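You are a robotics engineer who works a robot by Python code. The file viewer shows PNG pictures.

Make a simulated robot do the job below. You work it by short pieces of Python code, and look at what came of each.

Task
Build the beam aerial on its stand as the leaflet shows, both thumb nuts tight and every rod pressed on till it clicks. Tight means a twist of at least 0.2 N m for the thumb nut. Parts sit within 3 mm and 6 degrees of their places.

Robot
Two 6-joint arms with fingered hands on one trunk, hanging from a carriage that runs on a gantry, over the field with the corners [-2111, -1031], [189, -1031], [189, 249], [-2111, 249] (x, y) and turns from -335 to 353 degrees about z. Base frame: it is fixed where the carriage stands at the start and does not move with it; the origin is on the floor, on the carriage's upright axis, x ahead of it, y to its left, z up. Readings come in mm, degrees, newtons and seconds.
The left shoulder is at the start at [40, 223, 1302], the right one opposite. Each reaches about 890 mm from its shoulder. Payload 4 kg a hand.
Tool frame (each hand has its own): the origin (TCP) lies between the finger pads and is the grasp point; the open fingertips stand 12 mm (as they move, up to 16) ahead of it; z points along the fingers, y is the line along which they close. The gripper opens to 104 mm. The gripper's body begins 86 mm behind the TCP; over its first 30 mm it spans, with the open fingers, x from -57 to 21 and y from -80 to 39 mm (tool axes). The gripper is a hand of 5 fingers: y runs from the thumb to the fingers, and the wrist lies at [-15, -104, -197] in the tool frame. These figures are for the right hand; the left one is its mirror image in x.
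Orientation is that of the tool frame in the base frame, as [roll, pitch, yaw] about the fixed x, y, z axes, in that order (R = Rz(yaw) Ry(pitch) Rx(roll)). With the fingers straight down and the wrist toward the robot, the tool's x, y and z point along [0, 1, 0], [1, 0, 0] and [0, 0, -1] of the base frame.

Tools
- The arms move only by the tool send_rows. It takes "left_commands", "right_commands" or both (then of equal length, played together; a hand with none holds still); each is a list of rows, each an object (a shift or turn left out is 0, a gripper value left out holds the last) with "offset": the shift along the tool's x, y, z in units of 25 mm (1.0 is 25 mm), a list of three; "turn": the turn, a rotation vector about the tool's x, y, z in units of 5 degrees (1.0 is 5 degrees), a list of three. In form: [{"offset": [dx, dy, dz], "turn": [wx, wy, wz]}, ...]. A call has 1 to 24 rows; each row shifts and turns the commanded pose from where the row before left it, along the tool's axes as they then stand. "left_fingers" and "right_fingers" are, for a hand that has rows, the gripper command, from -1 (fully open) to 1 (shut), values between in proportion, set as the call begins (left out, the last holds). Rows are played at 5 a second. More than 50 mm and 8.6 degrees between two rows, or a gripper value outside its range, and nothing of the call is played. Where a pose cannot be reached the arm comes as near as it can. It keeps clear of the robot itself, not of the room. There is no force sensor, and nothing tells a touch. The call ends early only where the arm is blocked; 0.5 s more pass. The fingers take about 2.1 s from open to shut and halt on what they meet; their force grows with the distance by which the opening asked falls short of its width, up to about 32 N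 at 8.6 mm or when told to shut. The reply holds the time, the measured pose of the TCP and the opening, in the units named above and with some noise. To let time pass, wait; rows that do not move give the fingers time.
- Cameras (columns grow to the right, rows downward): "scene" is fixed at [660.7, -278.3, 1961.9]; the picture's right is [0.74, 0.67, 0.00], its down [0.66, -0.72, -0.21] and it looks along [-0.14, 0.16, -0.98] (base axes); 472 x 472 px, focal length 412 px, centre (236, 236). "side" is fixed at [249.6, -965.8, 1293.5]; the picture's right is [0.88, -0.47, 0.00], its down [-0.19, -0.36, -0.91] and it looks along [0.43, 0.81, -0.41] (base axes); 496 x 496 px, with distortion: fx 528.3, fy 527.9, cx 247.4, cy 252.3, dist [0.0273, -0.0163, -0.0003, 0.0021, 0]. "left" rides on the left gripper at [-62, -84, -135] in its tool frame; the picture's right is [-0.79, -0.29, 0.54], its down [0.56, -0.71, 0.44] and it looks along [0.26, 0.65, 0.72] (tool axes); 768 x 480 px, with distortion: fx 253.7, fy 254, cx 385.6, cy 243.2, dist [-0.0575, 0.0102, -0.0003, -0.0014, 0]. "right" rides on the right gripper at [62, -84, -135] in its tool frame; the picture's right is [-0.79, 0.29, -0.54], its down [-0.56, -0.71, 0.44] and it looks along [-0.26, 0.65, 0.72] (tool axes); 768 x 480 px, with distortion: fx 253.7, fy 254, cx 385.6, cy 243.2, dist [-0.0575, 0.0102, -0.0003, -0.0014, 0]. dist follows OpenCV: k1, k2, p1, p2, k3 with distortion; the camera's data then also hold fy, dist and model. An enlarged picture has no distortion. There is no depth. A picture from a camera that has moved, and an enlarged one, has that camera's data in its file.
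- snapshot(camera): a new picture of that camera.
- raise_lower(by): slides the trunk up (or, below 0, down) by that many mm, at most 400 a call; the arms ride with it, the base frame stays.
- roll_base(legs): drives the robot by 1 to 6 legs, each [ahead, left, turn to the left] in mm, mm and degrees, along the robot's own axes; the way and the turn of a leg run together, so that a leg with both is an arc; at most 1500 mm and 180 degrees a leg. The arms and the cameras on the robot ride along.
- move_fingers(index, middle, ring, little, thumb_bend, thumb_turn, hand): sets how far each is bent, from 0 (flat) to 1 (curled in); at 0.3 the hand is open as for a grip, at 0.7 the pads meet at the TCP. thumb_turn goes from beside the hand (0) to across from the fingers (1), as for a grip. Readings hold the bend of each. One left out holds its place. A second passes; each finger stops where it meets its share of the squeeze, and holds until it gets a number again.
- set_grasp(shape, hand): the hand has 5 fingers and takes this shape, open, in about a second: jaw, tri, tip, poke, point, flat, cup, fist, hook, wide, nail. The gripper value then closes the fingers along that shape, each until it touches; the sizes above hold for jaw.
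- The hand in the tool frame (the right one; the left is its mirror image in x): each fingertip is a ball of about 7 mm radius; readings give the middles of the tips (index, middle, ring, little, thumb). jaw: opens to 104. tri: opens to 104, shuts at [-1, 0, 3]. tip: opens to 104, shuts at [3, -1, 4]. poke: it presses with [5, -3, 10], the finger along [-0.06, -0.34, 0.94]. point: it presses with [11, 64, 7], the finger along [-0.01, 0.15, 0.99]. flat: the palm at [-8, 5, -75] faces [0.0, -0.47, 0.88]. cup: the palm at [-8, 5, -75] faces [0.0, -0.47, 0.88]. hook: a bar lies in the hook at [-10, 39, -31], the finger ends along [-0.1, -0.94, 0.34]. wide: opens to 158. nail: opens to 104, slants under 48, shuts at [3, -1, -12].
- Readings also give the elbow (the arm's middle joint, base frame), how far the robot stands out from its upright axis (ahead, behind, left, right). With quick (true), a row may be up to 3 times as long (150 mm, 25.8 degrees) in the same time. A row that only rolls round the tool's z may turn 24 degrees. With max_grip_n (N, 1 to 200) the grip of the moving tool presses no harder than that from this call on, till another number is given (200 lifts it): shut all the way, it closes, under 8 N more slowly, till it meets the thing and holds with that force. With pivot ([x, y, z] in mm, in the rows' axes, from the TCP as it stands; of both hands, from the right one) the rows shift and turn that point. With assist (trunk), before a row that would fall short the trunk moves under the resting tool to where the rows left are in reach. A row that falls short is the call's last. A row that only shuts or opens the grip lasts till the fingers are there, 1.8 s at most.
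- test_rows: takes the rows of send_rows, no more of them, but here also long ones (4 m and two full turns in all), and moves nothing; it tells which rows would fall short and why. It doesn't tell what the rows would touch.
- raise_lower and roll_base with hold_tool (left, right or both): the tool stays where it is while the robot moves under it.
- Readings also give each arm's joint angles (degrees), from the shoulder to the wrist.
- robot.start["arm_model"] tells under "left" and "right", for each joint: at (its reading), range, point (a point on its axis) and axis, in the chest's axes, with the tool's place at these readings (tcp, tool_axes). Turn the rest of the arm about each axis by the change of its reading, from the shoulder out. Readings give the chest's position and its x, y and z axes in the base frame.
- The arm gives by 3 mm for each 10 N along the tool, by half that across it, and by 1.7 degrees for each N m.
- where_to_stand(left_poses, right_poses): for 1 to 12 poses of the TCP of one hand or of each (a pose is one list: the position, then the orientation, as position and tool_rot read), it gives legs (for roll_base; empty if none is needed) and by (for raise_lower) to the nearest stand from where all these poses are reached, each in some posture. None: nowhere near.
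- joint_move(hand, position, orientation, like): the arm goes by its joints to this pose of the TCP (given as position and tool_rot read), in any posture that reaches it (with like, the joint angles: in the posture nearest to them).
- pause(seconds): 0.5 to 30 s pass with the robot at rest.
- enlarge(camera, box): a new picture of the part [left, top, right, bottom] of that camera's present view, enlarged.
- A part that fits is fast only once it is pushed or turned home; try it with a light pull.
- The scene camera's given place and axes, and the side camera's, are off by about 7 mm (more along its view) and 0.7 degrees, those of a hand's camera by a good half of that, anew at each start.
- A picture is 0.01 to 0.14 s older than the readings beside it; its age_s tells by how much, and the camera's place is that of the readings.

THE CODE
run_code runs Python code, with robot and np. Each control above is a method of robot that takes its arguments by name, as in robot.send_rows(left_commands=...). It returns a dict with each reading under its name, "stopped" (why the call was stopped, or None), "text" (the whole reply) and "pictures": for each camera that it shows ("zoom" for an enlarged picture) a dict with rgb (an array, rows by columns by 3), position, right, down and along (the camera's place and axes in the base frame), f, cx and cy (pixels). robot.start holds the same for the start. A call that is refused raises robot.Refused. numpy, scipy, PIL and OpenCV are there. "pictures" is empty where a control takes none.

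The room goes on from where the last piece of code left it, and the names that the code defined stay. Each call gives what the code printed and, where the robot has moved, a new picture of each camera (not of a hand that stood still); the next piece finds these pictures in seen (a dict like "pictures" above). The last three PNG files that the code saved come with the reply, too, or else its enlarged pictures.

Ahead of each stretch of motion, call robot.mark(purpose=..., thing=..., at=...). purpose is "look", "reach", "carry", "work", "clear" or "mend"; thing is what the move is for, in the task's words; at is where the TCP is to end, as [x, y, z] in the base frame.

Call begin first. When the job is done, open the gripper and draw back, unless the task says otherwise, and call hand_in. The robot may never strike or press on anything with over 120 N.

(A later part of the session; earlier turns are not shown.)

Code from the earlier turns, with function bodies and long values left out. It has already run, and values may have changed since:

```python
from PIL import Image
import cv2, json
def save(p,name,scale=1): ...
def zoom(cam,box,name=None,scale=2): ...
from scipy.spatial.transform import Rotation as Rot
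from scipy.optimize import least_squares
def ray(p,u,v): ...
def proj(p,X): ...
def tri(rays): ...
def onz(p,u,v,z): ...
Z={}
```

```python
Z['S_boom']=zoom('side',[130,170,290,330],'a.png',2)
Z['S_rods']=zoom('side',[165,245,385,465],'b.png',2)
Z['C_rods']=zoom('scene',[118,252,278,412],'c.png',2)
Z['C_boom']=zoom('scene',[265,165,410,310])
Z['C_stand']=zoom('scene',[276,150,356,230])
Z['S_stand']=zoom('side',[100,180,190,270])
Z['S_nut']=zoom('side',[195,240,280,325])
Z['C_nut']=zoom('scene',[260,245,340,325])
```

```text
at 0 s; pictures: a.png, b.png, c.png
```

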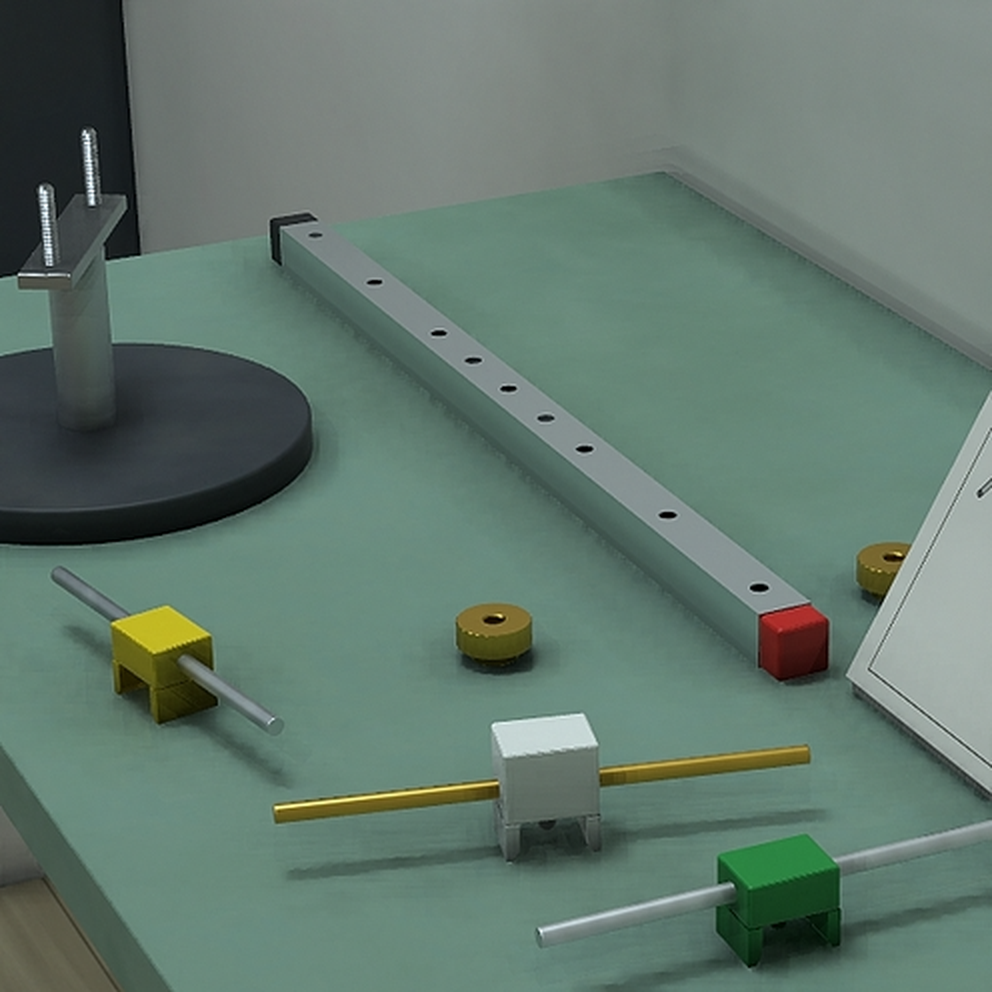

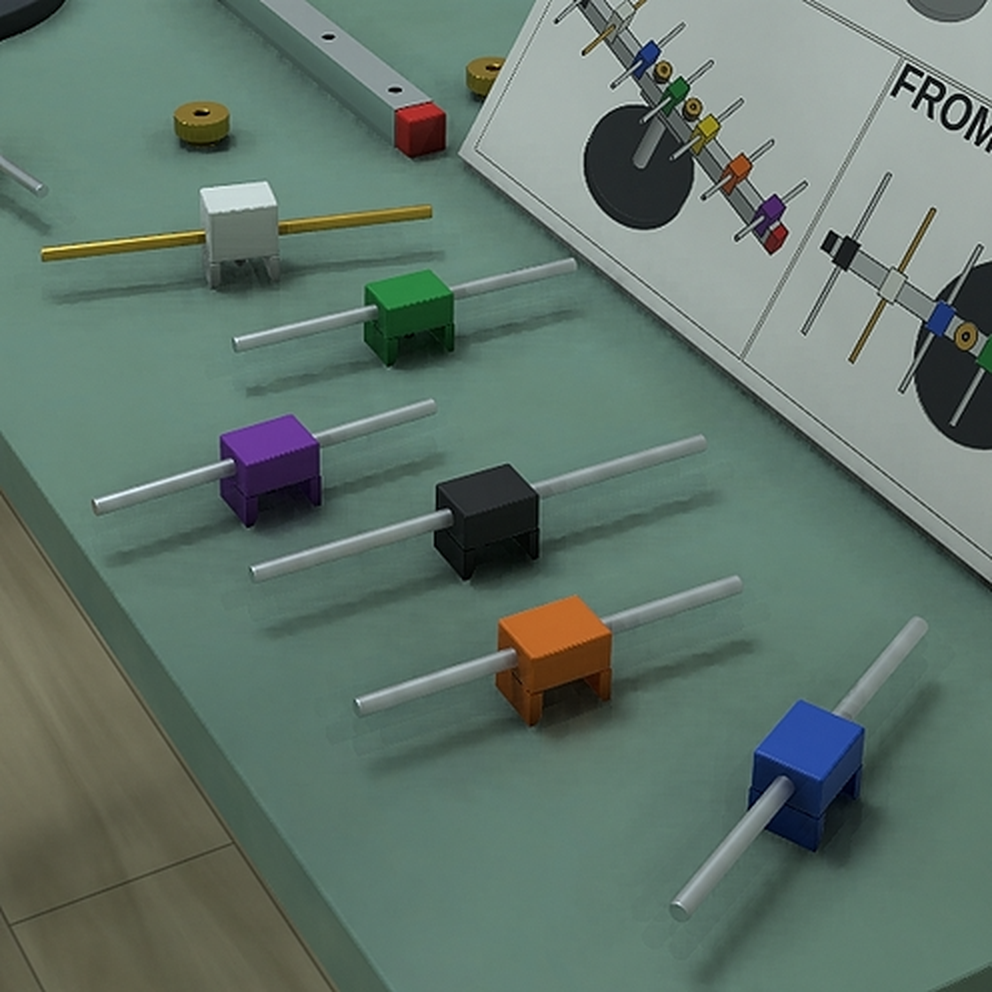

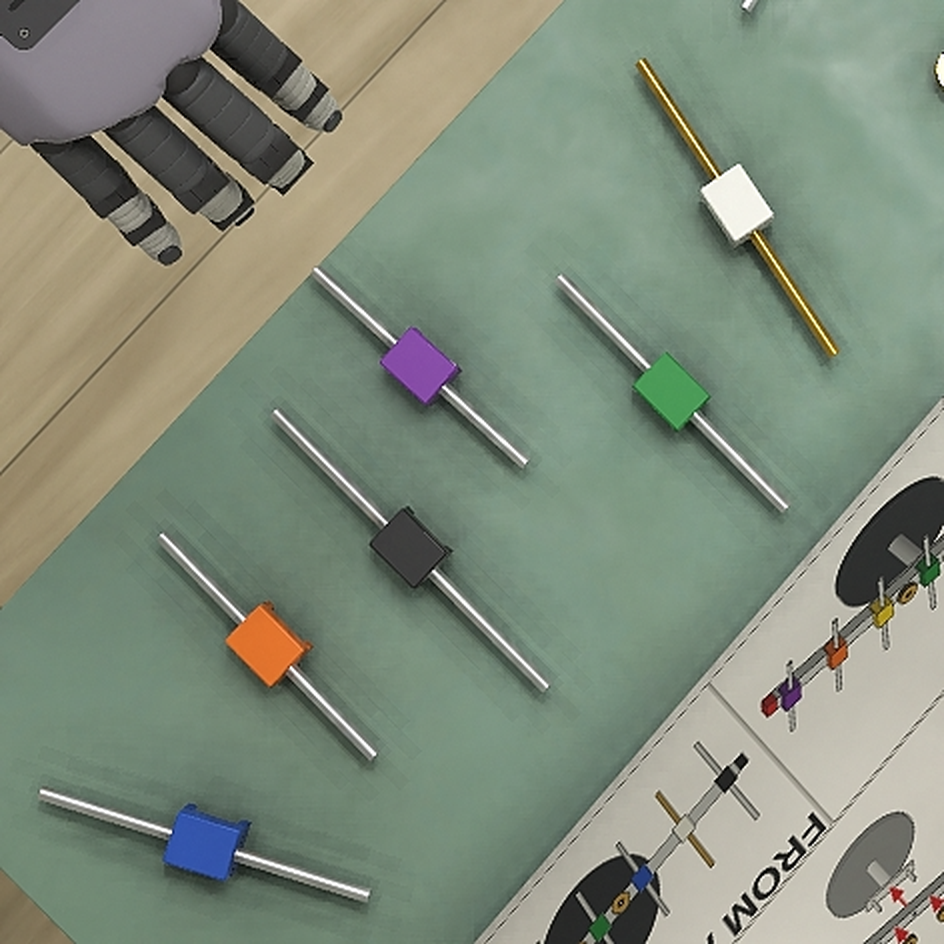

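```python
Z['R_rods']=zoom('right',[110,160,420,350],'a.png',1.5)
Z['C_yel']=zoom('scene',[218,195,298,275],'b.png',2)
Z['S_yel']=zoom('side',[120,235,205,320],'c.png',2)
```

```text
at 0 s; pictures: a.png, b.png, c.png
```

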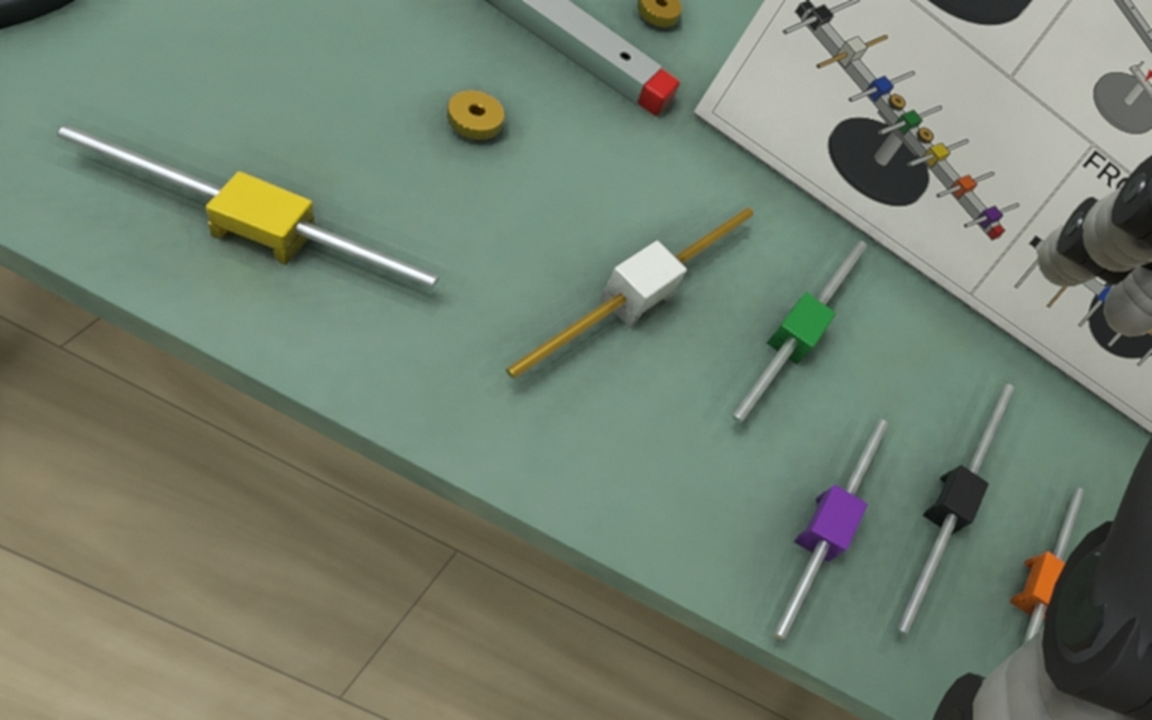

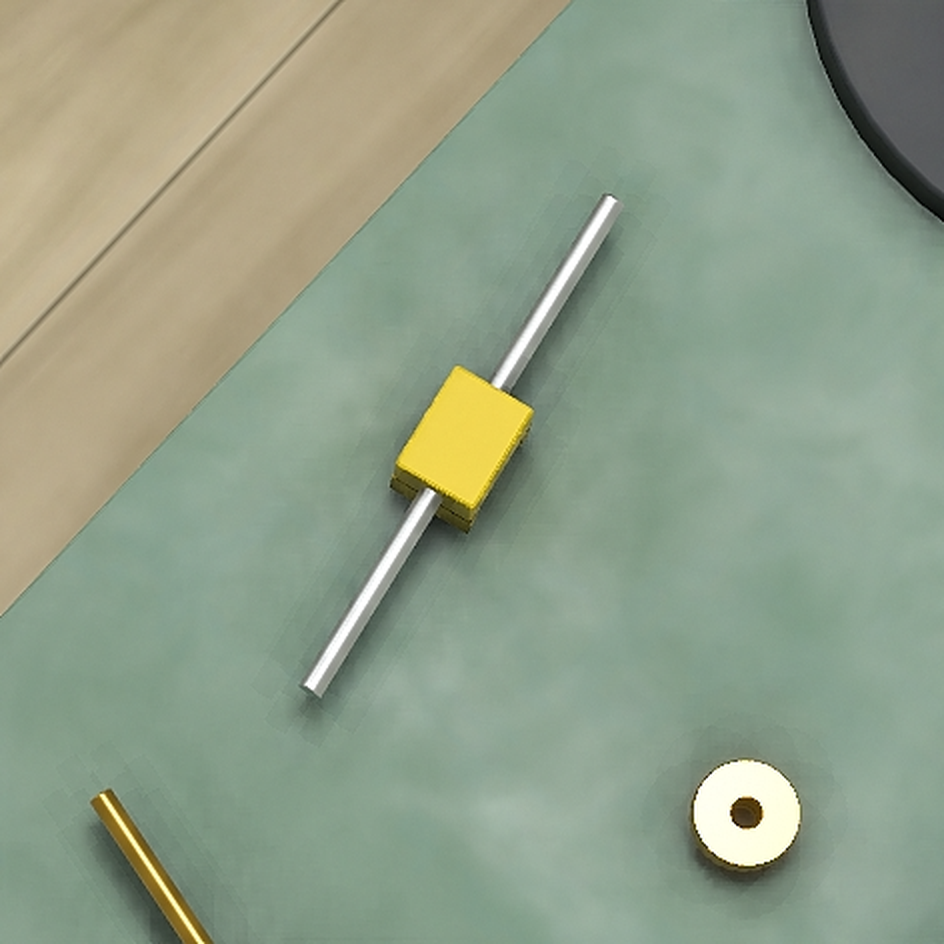

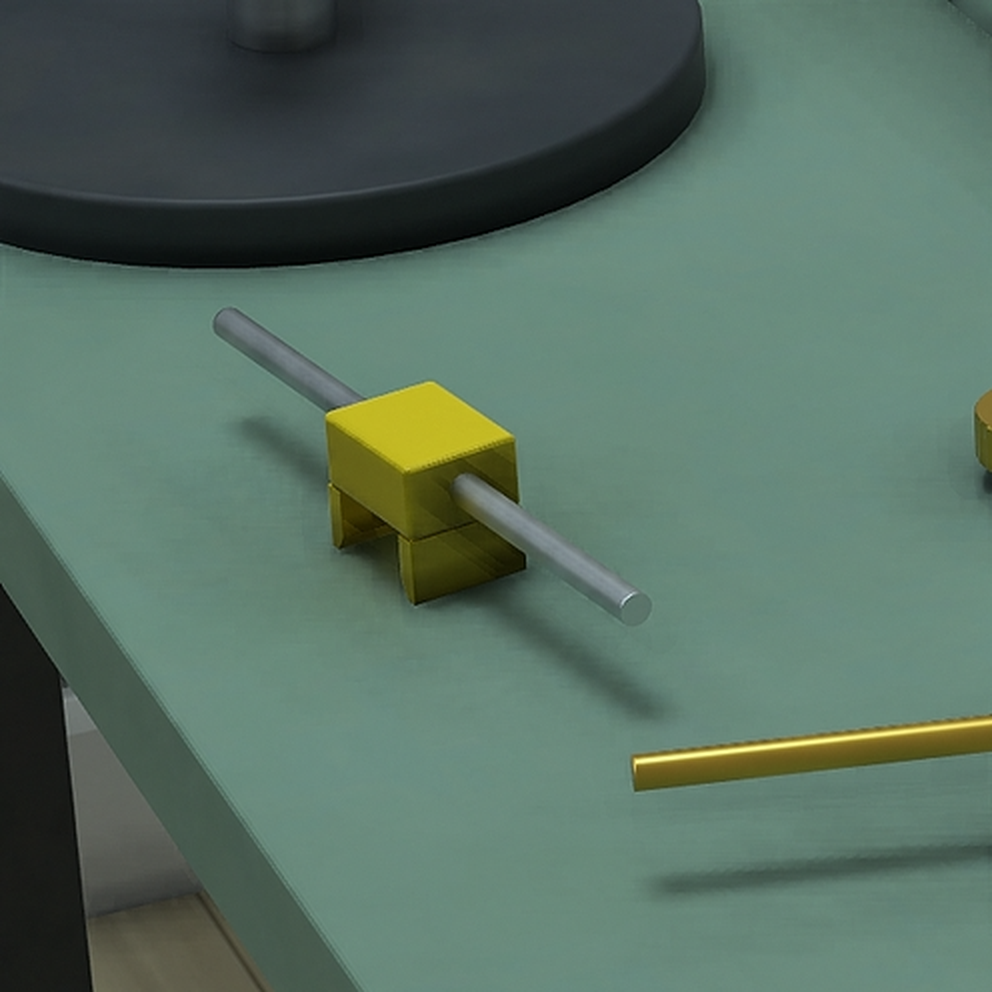

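```python
r=robot.snapshot(camera='left'); print(r.keys()); print(r['text'])
for i in range(6):
    r=robot.snapshot(camera='left'); p=r['pictures']['left']; print(p['position'],p['along'], r.get('left_position'),r.get('left_tool_rot'))
for k in Z: print(k,Z[k]['position'],np.round(Z[k]['along'],4).tolist(),np.round(Z[k]['right'],4).tolist())
```

```text
dict_keys(['stopped', 'text', 'taken', 'pictures'])
taken
[ 509.7  364.1 1266.6] [ 0.65  0.26 -0.72] None None
[ 509.7  364.1 1266.6] [ 0.65  0.26 -0.72] None None
[ 509.7  364.1 1266.6] [ 0.65  0.26 -0.72] None None
[ 509.7  364.1 1266.6] [ 0.65  0.26 -0.72] None None
[ 509.7  364.1 1266.6] [ 0.65  0.26 -0.72] None None
[ 509.7  364.1 1266.6] [ 0.65  0.26 -0.72] None None
L_stand [ 509.7  364.1 1266.6] [0.647, 0.2585, -0.7173] [-0.2871, -0.7889, -0.5433]
L_boom [ 509.7  364.1 1266.6] [0.647, 0.2585, -0.7173] [-0.2871, -0.7889, -0.5433]
R_boom [ 355.5 -221.5 1263.6] [0.6474, -0.2563, -0.7178] [0.2888, -0.7891, 0.5421]
S_boom [ 249.6 -965.8 1293.5] [0.4264, 0.8079, -0.4068] [0.8844, -0.4667, 0.0]
S_rods [ 249.6 -965.8 1293.5] [0.4264, 0.8079, -0.4068] [0.8844, -0.4667, 0.0]
C_rods [ 660.7 -278.3 1961.9] [-0.1428, 0.1569, -0.9772] [0.7396, 0.6731, 0.0]
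C_boom [ 660.7 -278.3 1961.9] [-0.1428, 0.1569, -0.9772] [0.7396, 0.6731, 0.0]
C_stand [ 660.7 -278.3 1961.9] [-0.1428, 0.1569, -0.9772] [0.7396, 0.6731, 0.0]
S_stand [ 249.6 -965.8 1293.5] [0.4264, 0.8079, -0.4068] [0.8844, -0.4667, 0.0]
S_nut [ 249.6 -965.8 1293.5] [0.4264, 0.8079, -0.4068] [0.8844, -0.4667, 0.0]
C_nut [ 660.7 -278.3 1961.9] [-0.1428, 0.1569, -0.9772] [0.7396, 0.6731, 0.0]
R_rods [ 355.5 -221.5 1263.6] [0.6474, -0.2563, -0.7178] [0.2888, -0.7891, 0.5421]
C_yel [ 660.7 -278.3 1961.9] [-0.1428, 0.1569, -0.9772] [0.7396, 0.6731, 0.0]
S_yel [ 249.6 -965.8 1293.5] [0.4264, 0.8079, -0.4068] [0.8844, -0.4667, 0.0]
at 0 s; pictures: none, as the robot has not moved
```

```python
OBS=[]  # (picture, cam, shot, name, u, v, sigma px)
def cam_of(k): return {'C':'scene','S':'side','L':'left','R':'right'}[k[0]]
def add(k,sc,d,shot=0,sig=0.6):
    for n,(u,v) in d.items(): OBS.append((Z[k],cam_of(k),shot,n,u/sc,v/sc,sig))
H=lambda L:{f'h{i}':x for i,x in enumerate(L)}
add('C_boom',2,{**H([(801,144),(708,253),(613,363),(565,420),(516,477),(467,534),(417,592),(316,709),(213,829)]),'nA':(106,643),'nB':(337,906)})
add('S_boom',2,{**H([(315,235),(375,282),(438,333),(473,360),(509,388),(546,418),(585,449),(668,515),(759,587)]),'nA':(494,620),'nB':(893,557)})
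add('L_boom',1.5,{**H([(230,617.5),(340.5,550),(460.5,476.5),(524.5,437.5),(591,396.5),(660.5,353.5),(733.5,309.5),(890,213.5),(1062,107.5)]),'nB':(875,100.5)})
add('R_boom',1.5,{**H([(249.5,99.5),(393,200),(525,293),(587.5,337),(647,379),(704.5,419.5),(760,458.5),(865,532),(963,600.5)]),'nA':(827.5,650),'nB':(995.5,551)})
add('C_stand',2,{'sA':(419,361),'sB':(703,278)})
add('S_stand',2,{'sA':(411,218),'sB':(487,118)})
add('L_stand',1.5,{'sB':(267,340),'sA':(1016,272)})
add('R_boom',1.5,{'sA':(153,250),'sB':(81,105)},sig=1)
def RR(d):
    o={}
    for k,(a,b) in d.items():
        if a: o[k+'0']=a
        if b: o[k+'1']=b
    return o
add('C_rods',2,RR(dict(white=((642,62),(834,353)),green=((560,278),(785,509)),purple=((316,271),(526,464)),black=((276,412),(547,688)),orange=((162,537),(375,757)),blue=((41,794),(369,896)))),sig=0.8)
add('S_rods',2,RR(dict(white=((44,255),(431,211)),green=((236,345),(574,264)),purple=((97,507),(433,405)),black=((254,575),(703,442)),orange=((360,707),(738,583)),blue=((680,911),(919,624)))),sig=0.8)
add('R_rods',1.5,RR(dict(yellow=((61,131),(436,283)),white=((511,374),(750,212)),green=((738,418),(863,244)),purple=((780,637),(884,423)),black=((903,632),(1010,386)),orange=(None,(1080,490)))),sig=1)
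add('C_yel',2,{'yellow0':(612,200),'yellow1':(311,691)},sig=1)
add('S_yel',2,{'yellow0':(226,320),'yellow1':(635,608)},sig=1)
CAMS=['scene','side','left','right']
def corr(p,c):
    # c: rot (deg, camera axes) , trans (mm, camera axes)
    R=np.c_[p['right'],p['down'],p['along']]
    U,_,Vt=np.linalg.svd(R);R=U@Vt
    R2=R@Rot.from_rotvec(np.radians(c[:3])).as_matrix()
    q=dict(p);q['position']=np.array(p['position'])+R@c[3:6];q['right'],q['down'],q['along']=R2.T
    return q
def BA(extra=None,verbose=True):
    names=sorted({o[3] for o in OBS})
    X0=np.array([tri([ray(o[0],o[4],o[5]) for o in OBS if o[3]==n])[0] for n in names])
    def un(x): return {c:x[6*i:6*i+6] for i,c in enumerate(CAMS)},dict(zip(names,x[24:].reshape(-1,3)))
    def f(x):
        C,P=un(x);r=[];cache={}
        for p,c,s,n,u,v,sg in OBS:
            if id(p) not in cache: cache[id(p)]=corr(p,C[c])
            r+=list((proj(cache[id(p)],P[n])-[u,v])/sg)
        for c in CAMS:
            k=1 if c in('scene','side') else 0.55
            r+=list(C[c][:3]/(0.45*k))+list(C[c][3:]/(np.array([4,4,7])*k))
        if extra: r+=extra(P,C)
        return np.array(r)
    s=least_squares(f,np.r_[np.zeros(24),X0.ravel()])
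    C,P=un(s.x)
    if verbose:
        print('rms',np.sqrt(np.mean(s.fun[:2*len(OBS)]**2)))
        for c in C: print(c,C[c])
    return C,P,s
def ex0(P,C):
    r=[(P[f'h{i}'][2]-P['h4'][2])/0.1 for i in range(9) if i!=4]
    r+=[(P['sA'][2]-P['sB'][2])/0.1,(P['nA'][2]-P['nB'][2])/0.1]
    for k in ['green','purple','black','orange','blue','yellow']:
        for e in '01': r.append((P[k+e][2]-P['green0'][2])/0.15)
    r.append((P['white0'][2]-P['white1'][2])/0.15)
    return r
CAL,P,s=BA(ex0)
for n in P: print(n,P[n])
print([round(np.linalg.norm(P[f'h{i}']-P['h4']),2) for i in range(9)],np.linalg.norm(P['sA']-P['sB']))
for k in ['white','green','purple','black','orange','blue','yellow']:
    d=P[k+'1']-P[k+'0'];print(k,(P[k+'1']+P[k+'0'])/2,np.linalg.norm(d).round(1),np.degrees(np.arctan2(d[1],d[0])).round(1))
```

```text
rms 0.3122043684204518
scene [0.44 0.57 0.07 2.04 2.35 4.5 ]
side [ 0.05  0.11 -0.24  1.79 -4.55 -2.63]
left [-0.16  0.14  0.19  1.48  1.87  6.04]
right [-0.34  0.2  -0.35  1.24 -0.05 -6.67]
black0 [ 516.67 -385.95  822.83]
black1 [ 690.46 -390.62  822.86]
blue0 [ 555.15 -572.88  822.86]
blue1 [ 691.77 -506.62  822.87]
green0 [ 571.41 -254.29  822.86]
green1 [ 717.79 -261.6   822.88]
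h0 [729.64 323.61 824.01]
h1 [730.   255.47 824.01]
h2 [730.04 187.34 824.01]
h3 [730.3  153.13 824.01]
h4 [730.46 119.08 824.01]
h5 [730.58  85.04 824.01]
h6 [730.64  50.99 823.99]
h7 [730.83 -17.05 824.  ]
h8 [731.15 -85.07 824.01]
nA [646.14 -54.57 817.79]
nB [790.85 -73.51 817.81]
orange0 [ 517.15 -459.65  822.85]
orange1 [ 653.57 -462.89  822.86]
purple0 [ 485.37 -327.67  822.83]
purple1 [ 616.93 -325.88  822.87]
sA [561.89 147.43 924.15]
sB [596.57 206.14 924.14]
white0 [ 531.34 -154.82  822.55]
white1 [ 688.53 -195.01  822.57]
yellow0 [524.17  36.43 822.9 ]
yellow1 [ 550.54 -103.02  822.86]
[np.float64(204.54), np.float64(136.39), np.float64(68.26), np.float64(34.05), np.float64(0.0), np.float64(34.04), np.float64(68.09), np.float64(136.13), np.float64(204.15)] 68.18099106607984
white [ 609.93 -174.91  822.56] 162.2 -14.3
green [ 644.6  -257.95  822.87] 146.6 -2.9
purple [ 551.15 -326.77  822.85] 131.6 0.8
black [ 603.57 -388.28  822.85] 173.9 -1.5
orange [ 585.36 -461.27  822.85] 136.5 -1.4
blue [ 623.46 -539.75  822.87] 151.8 25.9
yellow [537.36 -33.29 822.88] 141.9 -79.3
at 0 s; pictures: none, as the robot has not moved
```

```python
def cz(k): return corr(Z[k],CAL[cam_of(k)])
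def T(*a):
    return tri([ray(cz(k),u/s,v/s) for k,s,u,v in a])
print('studA base',T(('S_stand',2,423,357),('C_stand',2,396,407),('L_stand',1.5,893,372)))
print('studB base',T(('S_stand',2,497,250),('C_stand',2,672,325),('L_stand',1.5,220,420)))
print('plate c1',T(('S_stand',2,361,378),('C_stand',2,335,385),('L_stand',1.5,1064,424)))
print('plate c2',T(('S_stand',2,455,378),('C_stand',2,362,459)))
print('plate c3',T(('S_stand',2,554,238),('C_stand',2,733,348),('L_stand',1.5,104,378)))
# yellow clip
print('yel top',T(('C_yel',2,457,365),('S_yel',2,326,412)),T(('C_yel',2,535,409),('S_yel',2,430,380)),T(('C_yel',2,474,509),('S_yel',2,515,438)),T(('C_yel',2,396,463),('S_yel',2,408,473)))
def vert(k,s,u,v,xy):
    o,d=ray(cz(k),u/s,v/s); t=((np.array(xy[:2])-o[:2])@d[:2])/(d[:2]@d[:2]); return o+t*d
c=T(('C_yel',2,396,463),('S_yel',2,408,473))[0]
print('yel body bottom',vert('S_yel',2,412,541,c),'foot',vert('S_yel',2,415,603,c))
c=T(('C_rods',2,700,192),('S_nut',2,167,543));print('white top',c, T(('C_rods',2,774,211),('S_nut',2,368,587)),T(('C_rods',2,734,241),('S_nut',2,188,609)))
c=T(('C_rods',2,734,241),('S_nut',2,188,609))[0]
print('white body bottom',vert('S_nut',2,194,735,c),'foot',vert('S_nut',2,197,804,c))
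# boom end
c=T(('C_nut',2,362,588),('S_nut',2,670,339));print('boom corner',c,T(('C_nut',2,428,647),('S_nut',2,768,319)),vert('S_nut',2,671,439,c[0]))
print('cap', onz(cz('C_nut'),321/2,635/2,823),onz(cz('C_nut'),386/2,688/2,823),onz(cz('C_boom'),827/2,83/2,823),onz(cz('C_boom'),860/2,110/2,823))
print('nut dia',np.linalg.norm(onz(cz('C_nut'),198/2,222/2,817.8)-onz(cz('C_nut'),306/2,222/2,817.8)),'hole',np.linalg.norm(onz(cz('C_nut'),235/2,222/2,817.8)-onz(cz('C_nut'),267/2,222/2,817.8)))
print('boom hole',np.linalg.norm(onz(cz('C_nut'),891/2,23/2,824)-onz(cz('C_nut'),918/2,23/2,824)))
print('nut side',vert('S_nut',2,100,352,P['nA']),vert('S_nut',2,102,398,P['nA']),vert('S_nut',2,126,420,P['nA']),vert('S_nut',2,217,420,P['nA']))
print('base',[onz(cz('C_stand'),u/2,v/2,818) for u,v in [(455,156),(811,490),(470,802),(128,470)]])
sc=corr(robot.start['pictures']['scene'],CAL['scene']); sd=corr(robot.start['pictures']['side'],CAL['side'])
print('table',[onz(sc,u,v,804) for u,v in [(332,123),(455,218),(100,377)]])
print('leaflet',tri([ray(sc,289,308),ray(sd,267,279)]),tri([ray(sc,359,350),ray(sd,335,145)]),tri([ray(sc,183,430),ray(sd,418,399)]))
```

```text
studA base (array([562.02, 147.72, 894.09]), [0.14, 0.08, 0.16])
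studB base (array([596.62, 206.28, 894.31]), [0.1, 0.02, 0.08])
plate c1 (array([547.82, 142.51, 893.63]), [0.31, 0.3, 0.16])
plate c2 (array([564.3 , 132.91, 893.88]), [0.02, 0.02])
plate c3 (array([610.91, 211.63, 893.43]), [0.31, 0.36, 0.07])
yel top (array([524.53, -21.49, 829.52]), [0.07, 0.07]) (array([545.21, -16.89, 829.15]), [0.31, 0.31]) (array([550.72, -45.  , 828.84]), [0.16, 0.16]) (array([529.77, -49.17, 828.76]), [0.1, 0.1])
yel body bottom [529.69 -49.15 815.74] foot [529.43 -49.07 803.79]
white top (array([ 592.1 , -182.62,  851.03]), [2.78, 2.78]) (array([ 627.38, -166.97,  827.7 ]), [3.33, 3.33]) (array([ 607.59, -182.57,  835.  ]), [13.99, 13.99])
white body bottom [ 595.2  -177.16  813.48] foot [ 595.37 -177.24  800.83]
boom corner (array([ 721.18, -103.23,  823.94]), [0.02, 0.02]) (array([ 741.23, -103.16,  823.43]), [0.12, 0.12]) [ 721.47 -103.39  804.13]
cap [ 721.21 -117.69  823.  ] [ 740.23 -116.83  823.  ] [720.56 354.83 823.  ] [739.34 354.6  823.  ]
nut dia 25.592286459120963 hole 7.582869627825165
boom hole 6.4383884556205135
nut side [634.44 -49.68 817.58] [634.53 -49.71 808.42] [638.38 -51.29 803.83] [653.35 -57.76 803.28]
base [array([523.21, 239.17, 818.  ]), array([644.48, 230.71, 818.  ]), array([633.03, 112.67, 818.  ]), array([516.36, 121.13, 818.  ])]
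table [array([476.95, 382.8 , 804.  ]), array([933.05, 390.31, 804.  ]), array([ 487.16, -605.13,  804.  ])]
leaflet (array([ 741.21, -131.  ,  808.79]), [0.78, 0.78]) (array([ 887.73, -132.17, 1070.11]), [0.5, 0.5]) (array([ 741.33, -551.57,  809.84]), [1.17, 1.17])
at 0 s; pictures: none, as the robot has not moved
```

```python
zoom('side',[60,70,200,210],'a.png',2)
zoom('left',[280,160,460,272],'b.png',1.5)
zoom('left',[290,310,490,435],'c.png',1.5)
AM=robot.start['arm_model']
def rotax(a,deg):
    a=np.array(a,float);return Rot.from_rotvec(a/np.linalg.norm(a)*np.radians(deg)).as_matrix()
JI=[0,1,3,4,5,6]
def fk(h,q,pts=False):
    m=AM[h];R=np.eye(3);t=np.zeros(3);L=[];AX=[]
    for j,qq in zip(JI,q):
        p=np.array(m['point'][j]);a=np.array(m['axis'][j]);L.append(R@p+t);AX.append(R@a)
        Rj=rotax(a,qq-m['at'][j]);t=t+R@(p-Rj@p);R=R@Rj
    pos=R@np.array(m['tcp'])+t;Rt=R@np.array(m['tool_axes']).T
    return (pos,Rt,L,AX) if pts else (pos,Rt)
LIM=np.array([AM['left']['range'][j] for j in JI])
def ik(h,pos,R,q0,it=40):
    q=np.array(q0,float)
    for _ in range(it):
        p,Rt,L,AX=fk(h,q,True)
        e=np.r_[pos-p,Rot.from_matrix(R@Rt.T).as_rotvec()*200]
        if np.linalg.norm(e)<0.05:break
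        J=np.array([np.r_[np.cross(a,p-l),a*200] for l,a in zip(L,AX)]).T
        dq=np.degrees(np.linalg.solve(J.T@J+25*np.eye(6),J.T@e))
        dq*=min(1,20/np.abs(dq).max());q=np.clip(q+dq,LIM[:,0],LIM[:,1])
    return q,np.linalg.norm(e)
def Rd(psi):  # fingers straight down, tool y along heading psi
    c,s=np.cos(np.radians(psi)),np.sin(np.radians(psi))
    return np.array([[-s,c,0],[c,s,0],[0,0,-1.]])
def tochest(pos,R,st):
    Rb=rotax([0,0,1],st[2]);return Rb.T@(np.array(pos)-[st[0],st[1],st[3]]),Rb.T@R
Q0={h:np.array(AM[h]['at'])[JI] for h in AM}
print(Rd(0), fk('left',Q0['left']))
print('desk',[tri([ray(sc,346,76),ray(sd,54,218)])])
```

```text
[[-0.  1.  0.]
 [ 1.  0.  0.]
 [ 0.  0. -1.]] (array([ 592.5,  424.7, -172.3]), array([[ 0.,  1.,  0.],
       [ 1., -0.,  0.],
       [ 0.,  0., -1.]]))
desk [(array([415.11, 550.36, 777.04]), [14.09, 14.09])]
at 0 s; pictures: a.png, b.png, c.png
```

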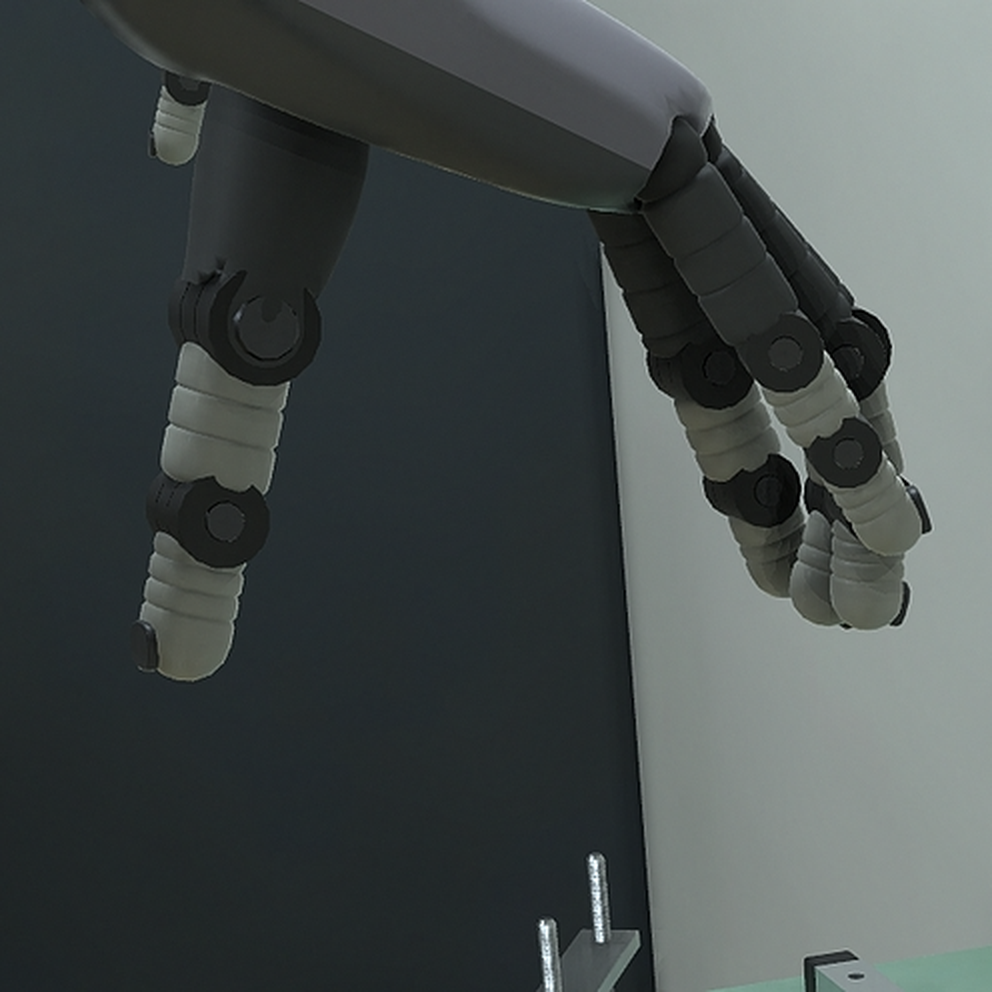

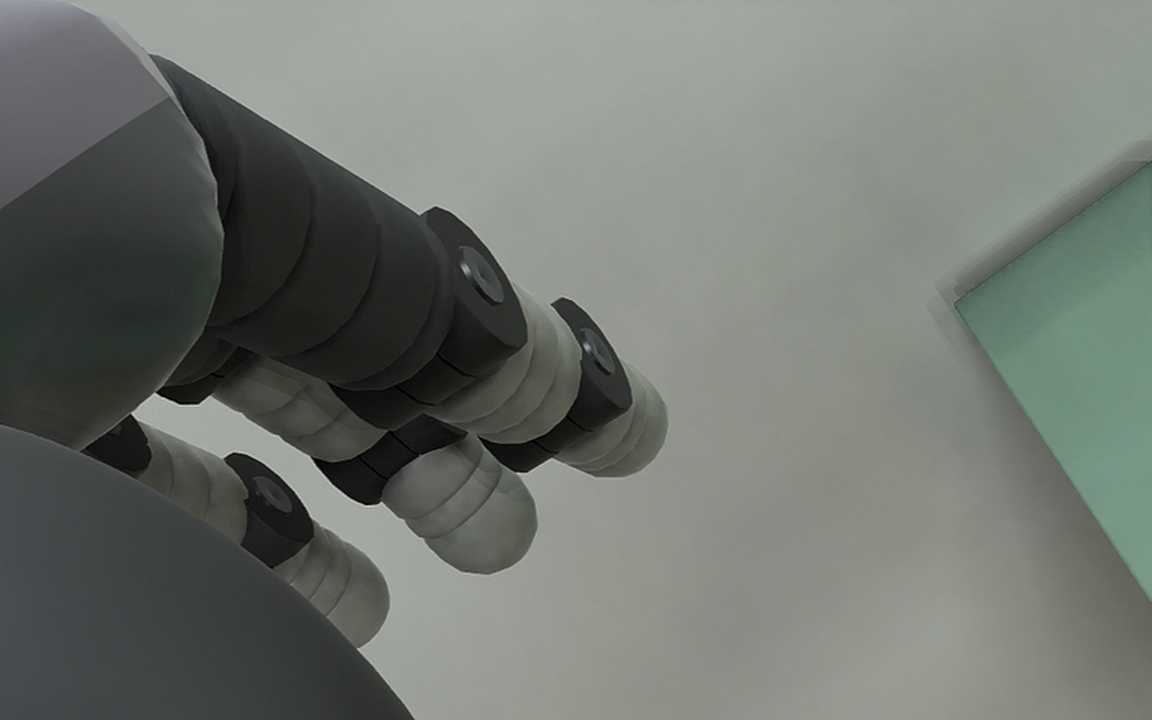

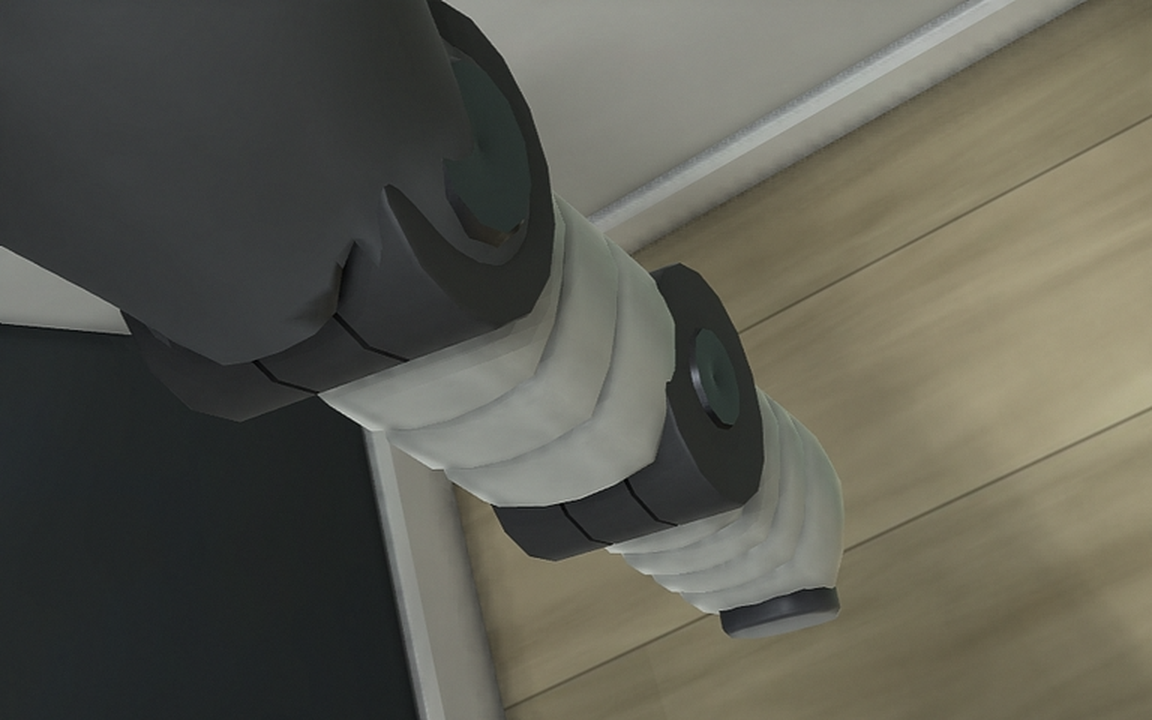

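```python
def yawrange(h,pos,st,psi0=None,step=10,margin=5):
    if psi0 is None: psi0=0
    q,e=ik(h,*tochest(pos,Rd(psi0),st),Q0[h],80)
    if e>0.5: return None
    out=[]
    for sg in(-1,1):
        qq=q.copy();psi=psi0;mx=0
        while abs(psi)<300:
            q2,e=ik(h,*tochest(pos,Rd(psi+sg*step),st),qq)
            if e>0.5 or (q2<LIM[:,0]+margin).any() or (q2>LIM[:,1]-margin).any() or np.abs(q2-qq).max()>35: break
            psi+=sg*step;qq=q2
        out.append(psi)
    return out,q.round(0)
sA=P['sA'];sB=P['sB']
for h in['left','right']:
  for bx,by in[(0,0),(100,0),(180,0),(100,150),(180,150),(100,-100),(180,240)]:
    for z in[1200,1300,1400,1500]:
        print(h,bx,by,z,yawrange(h,[579,177,925],(bx,by,0,z)))
```

```text
left 0 0 1200 ([-50, 0], array([ 31., -18., 103., -18., -96.,  -4.]))
left 0 0 1300 ([-90, 0], array([ 22., -16.,  97., -16., -81.,  -2.]))
left 0 0 1400 ([-110, 20], array([ 17., -13.,  85., -14., -65.,   1.]))
left 0 0 1500 ([-80, 80], array([ 17., -11.,  66., -14., -46.,   6.]))
left 100 0 1200 None
left 100 0 1300 None
left 100 0 1400 ([-90, 0], array([  1., -19., 105., -16., -68.,  -5.]))
left 100 0 1500 ([-150, 20], array([ -1., -14.,  88., -14., -50.,   1.]))
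left 180 0 1200 None
left 180 0 1300 None
left 180 0 1400 None
left 180 0 1500 ([-120, 0], array([-14., -17., 101., -14., -49.,  -4.]))
left 100 150 1200 None
left 100 150 1300 None
left 100 150 1400 None
left 100 150 1500 None
left 180 150 1200 None
left 180 150 1300 None
left 180 150 1400 None
left 180 150 1500 None
left 100 -100 1200 ([-70, 70], array([  18.,    2.,  128.,    2., -109.,    1.]))
left 100 -100 1300 ([-80, 90], array([  6.,   2., 120.,   1., -90.,   1.]))
left 100 -100 1400 ([-100, 110], array([  0.,   1., 108.,   1., -71.,   0.]))
left 100 -100 1500 ([-140, 160], array([ -1.,   1.,  90.,   1., -52.,   0.]))
left 180 240 1200 None
left 180 240 1300 None
left 180 240 1400 None
left 180 240 1500 None
right 0 0 1200 None
right 0 0 1300 None
right 0 0 1400 None
right 0 0 1500 None
right 100 0 1200 None
right 100 0 1300 None
right 100 0 1400 None
right 100 0 1500 None
right 180 0 1200 None
right 180 0 1300 None
right 180 0 1400 None
right 180 0 1500 None
right 100 150 1200 None
right 100 150 1300 None
right 100 150 1400 None
right 100 150 1500 None
right 180 150 1200 None
right 180 150 1300 None
right 180 150 1400 None
right 180 150 1500 None
right 100 -100 1200 None
right 100 -100 1300 None
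right 100 -100 1400 None
right 100 -100 1500 None
right 180 240 1200 None
right 180 240 1300 None
right 180 240 1400 None
right 180 240 1500 None
at 0 s; pictures: none, as the robot has not moved
```

```python
def yawset(h,pos,margin=4,step=10):
    # longest continuous yaw interval in the start posture family; pos in chest frame
    st=(0,0,0,0);best=None
    for psi0 in ([0,-40,40] if h=='left' else [0,40,-40]):
        r=yawrange(h,pos,st,psi0,step,margin)
        if r and r[0][1]>r[0][0]: return r[0]
    return None
for z in[-400,-480,-560,-620,-680]:
    print('z',z)
    for x in[300,380,460,540,620]:
        print(x,[ (y,yawset('left',[x,y,z])) for y in[50,130,210,290,370,450]])
```

```text
z -400
300 [(50, None), (130, None), (210, None), (290, None), (370, [40, 90]), (450, None)]
380 [(50, None), (130, None), (210, [-80, 0]), (290, [-100, 60]), (370, [-100, 90]), (450, [20, 80])]
460 [(50, None), (130, [-70, -40]), (210, [-80, 0]), (290, [-90, 100]), (370, [-90, 90]), (450, [-90, 100])]
540 [(50, None), (130, [-90, -30]), (210, [-90, 20]), (290, [-90, 100]), (370, [-90, 110]), (450, [-90, 120])]
620 [(50, [-100, -40]), (130, [-110, 0]), (210, [-100, 110]), (290, [-90, 120]), (370, [-80, 120]), (450, [-60, 110])]
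z -480
300 [(50, None), (130, None), (210, [-100, 0]), (290, [-110, 60]), (370, [-120, 110]), (450, [0, 100])]
380 [(50, None), (130, [-90, -40]), (210, [-90, 0]), (290, [-100, 110]), (370, [-110, 110]), (450, [-110, 110])]
460 [(50, None), (130, [-100, -30]), (210, [-100, 20]), (290, [-100, 110]), (370, [-100, 110]), (450, [-100, 120])]
540 [(50, None), (130, [-140, -20]), (210, [-120, 60]), (290, [-130, 160]), (370, [-110, 150]), (450, [-80, 140])]
620 [(50, [-90, -40]), (130, [-90, 10]), (210, [-80, 90]), (290, [-80, 100]), (370, [-60, 100]), (450, [-40, 90])]
z -560
300 [(50, None), (130, [-110, -40]), (210, [-110, 10]), (290, [-120, 130]), (370, [-120, 130]), (450, [-130, 130])]
380 [(50, None), (130, [-110, -30]), (210, [-110, 20]), (290, [-110, 130]), (370, [-120, 130]), (450, [-120, 140])]
460 [(50, None), (130, [-180, -20]), (210, [-130, 50]), (290, [-130, 150]), (370, [-150, 170]), (450, [-90, 160])]
540 [(50, [-100, -40]), (130, [-110, 0]), (210, [-110, 110]), (290, [-90, 120]), (370, [-80, 120]), (450, [-50, 110])]
620 [(50, [-60, -20]), (130, [-60, 60]), (210, [-60, 70]), (290, [-50, 70]), (370, [-40, 70]), (450, [-10, 60])]
z -620
300 [(50, None), (130, [-130, -30]), (210, [-130, 30]), (290, [-130, 150]), (370, [-140, 150]), (450, [-150, 170])]
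380 [(50, None), (130, [-180, -20]), (210, [-150, 50]), (290, [-150, 160]), (370, [-160, 170]), (450, [-120, 180])]
460 [(50, [-130, -40]), (130, [-130, 0]), (210, [-130, 140]), (290, [-120, 150]), (370, [-90, 140]), (450, [-60, 130])]
540 [(50, [-80, -30]), (130, [-80, 40]), (210, [-80, 90]), (290, [-70, 90]), (370, [-50, 90]), (450, [-30, 90])]
620 [(50, [-20, 0]), (130, [-40, 30]), (210, [-30, 40]), (290, [-20, 40]), (370, [0, 40]), (450, None)]
z -680
300 [(50, None), (130, [-170, 0]), (210, [-170, 150]), (290, [-160, 160]), (370, [-150, 170]), (450, [-140, 170])]
380 [(50, [-140, -40]), (130, [-160, 10]), (210, [-170, 150]), (290, [-150, 160]), (370, [-110, 160]), (450, [-70, 140])]
460 [(50, [-90, -30]), (130, [-100, 40]), (210, [-90, 100]), (290, [-80, 110]), (370, [-60, 110]), (450, [-30, 100])]
540 [(50, [-50, 20]), (130, [-50, 40]), (210, [-50, 50]), (290, [-40, 60]), (370, [-20, 60]), (450, None)]
620 [(50, None), (130, None), (210, None), (290, None), (370, None), (450, None)]
at 0 s; pictures: none, as the robot has not moved
```

```python
def rodr(a,th):
    K=np.array([[0,-a[2],a[1]],[a[2],0,-a[0]],[-a[1],a[0],0]])
    return np.eye(3)+np.sin(th)[:,None,None]*K+(1-np.cos(th))[:,None,None]*(K@K)
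def bfk(h,q):
    m=AM[h];n=len(q);R=np.tile(np.eye(3),(n,1,1));t=np.zeros((n,3));L=[];AX=[]
    for i,j in enumerate(JI):
        p=np.array(m['point'][j]);a=np.array(m['axis'][j]);a=a/np.linalg.norm(a)
        L.append(R@p+t);AX.append(R@a)
        Rj=rodr(a,np.radians(q[:,i]-m['at'][j]));t=t+np.einsum('nij,nj->ni',R,p-Rj@p);R=R@Rj
    return R@np.array(m['tcp'])+t,R@np.array(m['tool_axes']).T,np.stack(L,1),np.stack(AX,1)
def bik(h,pos,R,q0,it=25):
    q=np.array(q0,float)*np.ones((len(pos),1))
    for k in range(it+1):
        p,Rt,L,AX=bfk(h,q)
        e=np.c_[pos-p,Rot.from_matrix(R@Rt.transpose(0,2,1)).as_rotvec()*200]
        if k==it or np.abs(e).max()<0.02:break
        J=np.concatenate([np.cross(AX,p[:,None]-L),AX*200],2)
        dq=np.degrees(np.linalg.solve(J@J.transpose(0,2,1)+25*np.eye(6),(J@e[...,None]))[...,0])
        dq*=np.minimum(1,20/(np.abs(dq).max(1)+1e-9))[:,None];q=np.clip(q+dq,LIM[:,0],LIM[:,1])
    return q,np.linalg.norm(e,axis=1)
def bchest(pos,R,S):
    Rb=rodr(np.array([0,0,1.]),np.radians(S[:,2])).transpose(0,2,1)
    return np.einsum('nij,nj->ni',Rb,np.array(pos)-S[:,[0,1,3]]),Rb@R
def marg(q,e):
    m=np.minimum(q-LIM[:,0],LIM[:,1]-q); m[:,2]=np.minimum(m[:,2],q[:,2]-20)
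    return np.where(e<0.5,m.min(1),-1)
def bstroke(h,pos,S,psi0,step=10,mm=3):
    q0,e=bik(h,*bchest(pos,Rd(psi0),S),Q0[h],40);ok0=marg(q0,e)>mm;out=[]
    for sg in(-1,1):
        q=q0.copy();ok=ok0.copy();n=np.zeros(len(S))
        for k in range(1,24):
            q2,e=bik(h,*bchest(pos,Rd(psi0+sg*k*step),S),q,8)
            ok&=(marg(q2,e)>mm)&(np.abs(q2-q).max(1)<30);n+=ok;q=q2
            if not ok.any():break
        out.append(psi0+sg*n*step)
    return np.array(out).T
import itertools,time
S=np.array(list(itertools.product([120,150,185],[-220,-180,-140,-100,-60,-20],[-20,-15,-10,-5,0,5,10],[1420,1450,1480,1510])),float)
t=time.time()
def best(h,pos,psis,S): 
    M=np.array([marg(*bik(h,*bchest(pos,Rd(ps),S),Q0[h],40)) for ps in psis]); return M.max(0),np.array(psis)[M.argmax(0)]
mb,_=best('left',[730.5,119,812],[0],S); ma,pa=best('left',[646,-54.6,812],[-20,-40,-60],S); mB,pB=best('left',[791,-73.5,812],[0,-15,-30],S)
ok=(mb>3)&(ma>3)&(mB>3);S2=S[ok];print(ok.sum())
rA=bstroke('left',[562,147.5,925],S2,-30);rB=bstroke('left',[596.6,206,925],S2,-30)
sc_=np.minimum(np.diff(rA)[:,0],np.diff(rB)[:,0])
for i in np.argsort(-sc_)[:15]: print(S2[i],rA[i],rB[i],mb[ok][i].round(),ma[ok][i].round(),pa[ok][i],mB[ok][i].round(),pB[ok][i])
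print(time.time()-t)
```

```text
133
[ 185. -180.  -20. 1510.] [-160.  120.] [-160.  130.] 37.0 33.0 -60 20.0 -30
[ 185. -220.  -15. 1510.] [-150.  130.] [-160.  150.] 32.0 34.0 -60 13.0 -15
[ 185. -180.  -15. 1510.] [-150.  120.] [-150.  130.] 34.0 29.0 -60 8.0 -30
[ 185. -140.  -20. 1510.] [-150.  120.] [-160.  120.] 37.0 28.0 -60 16.0 -30
[ 185. -100.  -20. 1510.] [-150.  120.] [-150.  120.] 33.0 23.0 -60 8.0 -30
[ 150. -220.  -15. 1480.] [-140.  120.] [-140.  130.] 33.0 35.0 -60 12.0 -15
[ 150. -140.  -20. 1480.] [-150.  110.] [-150.  110.] 38.0 30.0 -60 15.0 -30
[ 150. -180.  -20. 1480.] [-150.  110.] [-150.  120.] 40.0 35.0 -60 19.0 -30
[ 185. -100.  -20. 1480.] [-150.  110.] [-150.  110.] 33.0 23.0 -60 21.0 -30
[ 185. -180.  -15. 1480.] [-140.  110.] [-140.  120.] 38.0 30.0 -60 25.0 -30
[ 185. -180.  -10. 1480.] [-130.  120.] [-130.  120.] 34.0 25.0 -60 17.0 -30
[ 150. -220.  -15. 1450.] [-140.  110.] [-130.  120.] 43.0 36.0 -60 27.0 -15
[ 150. -180.  -15. 1480.] [-140.  110.] [-140.  120.] 35.0 30.0 -60 7.0 -15
[ 150. -100.  -20. 1480.] [-140.  110.] [-140.  110.] 34.0 25.0 -60 7.0 -30
[ 185. -140.  -15. 1480.] [-140.  110.] [-140.  120.] 34.0 24.0 -60 21.0 -30
5.653851509094238
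at 0 s; pictures: none, as the robot has not moved
```

```python
from PIL import ImageDraw
def pose(r,h): return np.array(r[h+'_position'],float),Rot.from_euler('xyz',r[h+'_tool_rot'],degrees=True).as_matrix()
def tips(r,h):
    p,R=pose(r,h);return p+np.array(r[h+'_fingertips'])@R.T
def draw(p,cam,name,balls=(),lines=(),scale=2,pts=()):
    q=corr(p,CAL[cam]);im=Image.fromarray(p['rgb']);im=im.resize((int(im.width*scale),int(im.height*scale)),Image.LANCZOS);d=ImageDraw.Draw(im)
    for X,rad in balls:
        v=np.array(X)-q['position'];n=v/np.linalg.norm(v);a=np.cross(n,[0.1,0.2,1]);a/=np.linalg.norm(a);b=np.cross(n,a)
        th=np.linspace(0,2*np.pi,40)[:,None];uv=proj(q,X+rad*(np.cos(th)*a+np.sin(th)*b))*scale
        d.line([tuple(x) for x in uv],fill=(255,0,0))
    for L in lines:
        uv=proj(q,np.array(L))*scale;d.line([tuple(x) for x in uv],fill=(255,0,255))
    for X in pts:
        u,v=proj(q,X)*scale;d.line([(u-5,v),(u+5,v)],fill=(255,0,0));d.line([(u,v-5),(u,v+5)],fill=(255,0,0))
    im.save(name)
def look(cam,X,half,name=None,r=None,scale=2,**kw):
    base=robot.snapshot(camera=cam)['pictures'][cam];q=corr(base,CAL[cam]);u,v=proj(q,X)
    Hh,W=base['rgb'].shape[:2];hw=half;hh=half*Hh/W
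    u=np.clip(u,hw,W-hw);v=np.clip(v,hh,Hh-hh)
    p=zoom(cam,[int(round(u-hw)),int(round(v-hh)),int(round(u+hw)),int(round(v+hh))])
    if name: draw(p,cam,name,scale=scale if W<600 else scale*0.75,**kw)
    return p
r0=robot.start
tr=tips(r0,'right');tl=tips(r0,'left')
B=[(t,7) for t in tr[:4]]+[(tr[4],8)]+[(t,7) for t in tl[:4]]+[(tl[4],8)]
Z['S_f0']=look('side',tr[[0,3,4]].mean(0),62,'a.png',balls=B)
Z['C_f0']=look('scene',tr[:4].mean(0),39,'b.png',balls=B)
Z['C_f1']=look('scene',tl[[0,3,4]].mean(0),42,'c.png',balls=B)
```

```text
at 0 s; pictures: a.png, b.png, c.png
```

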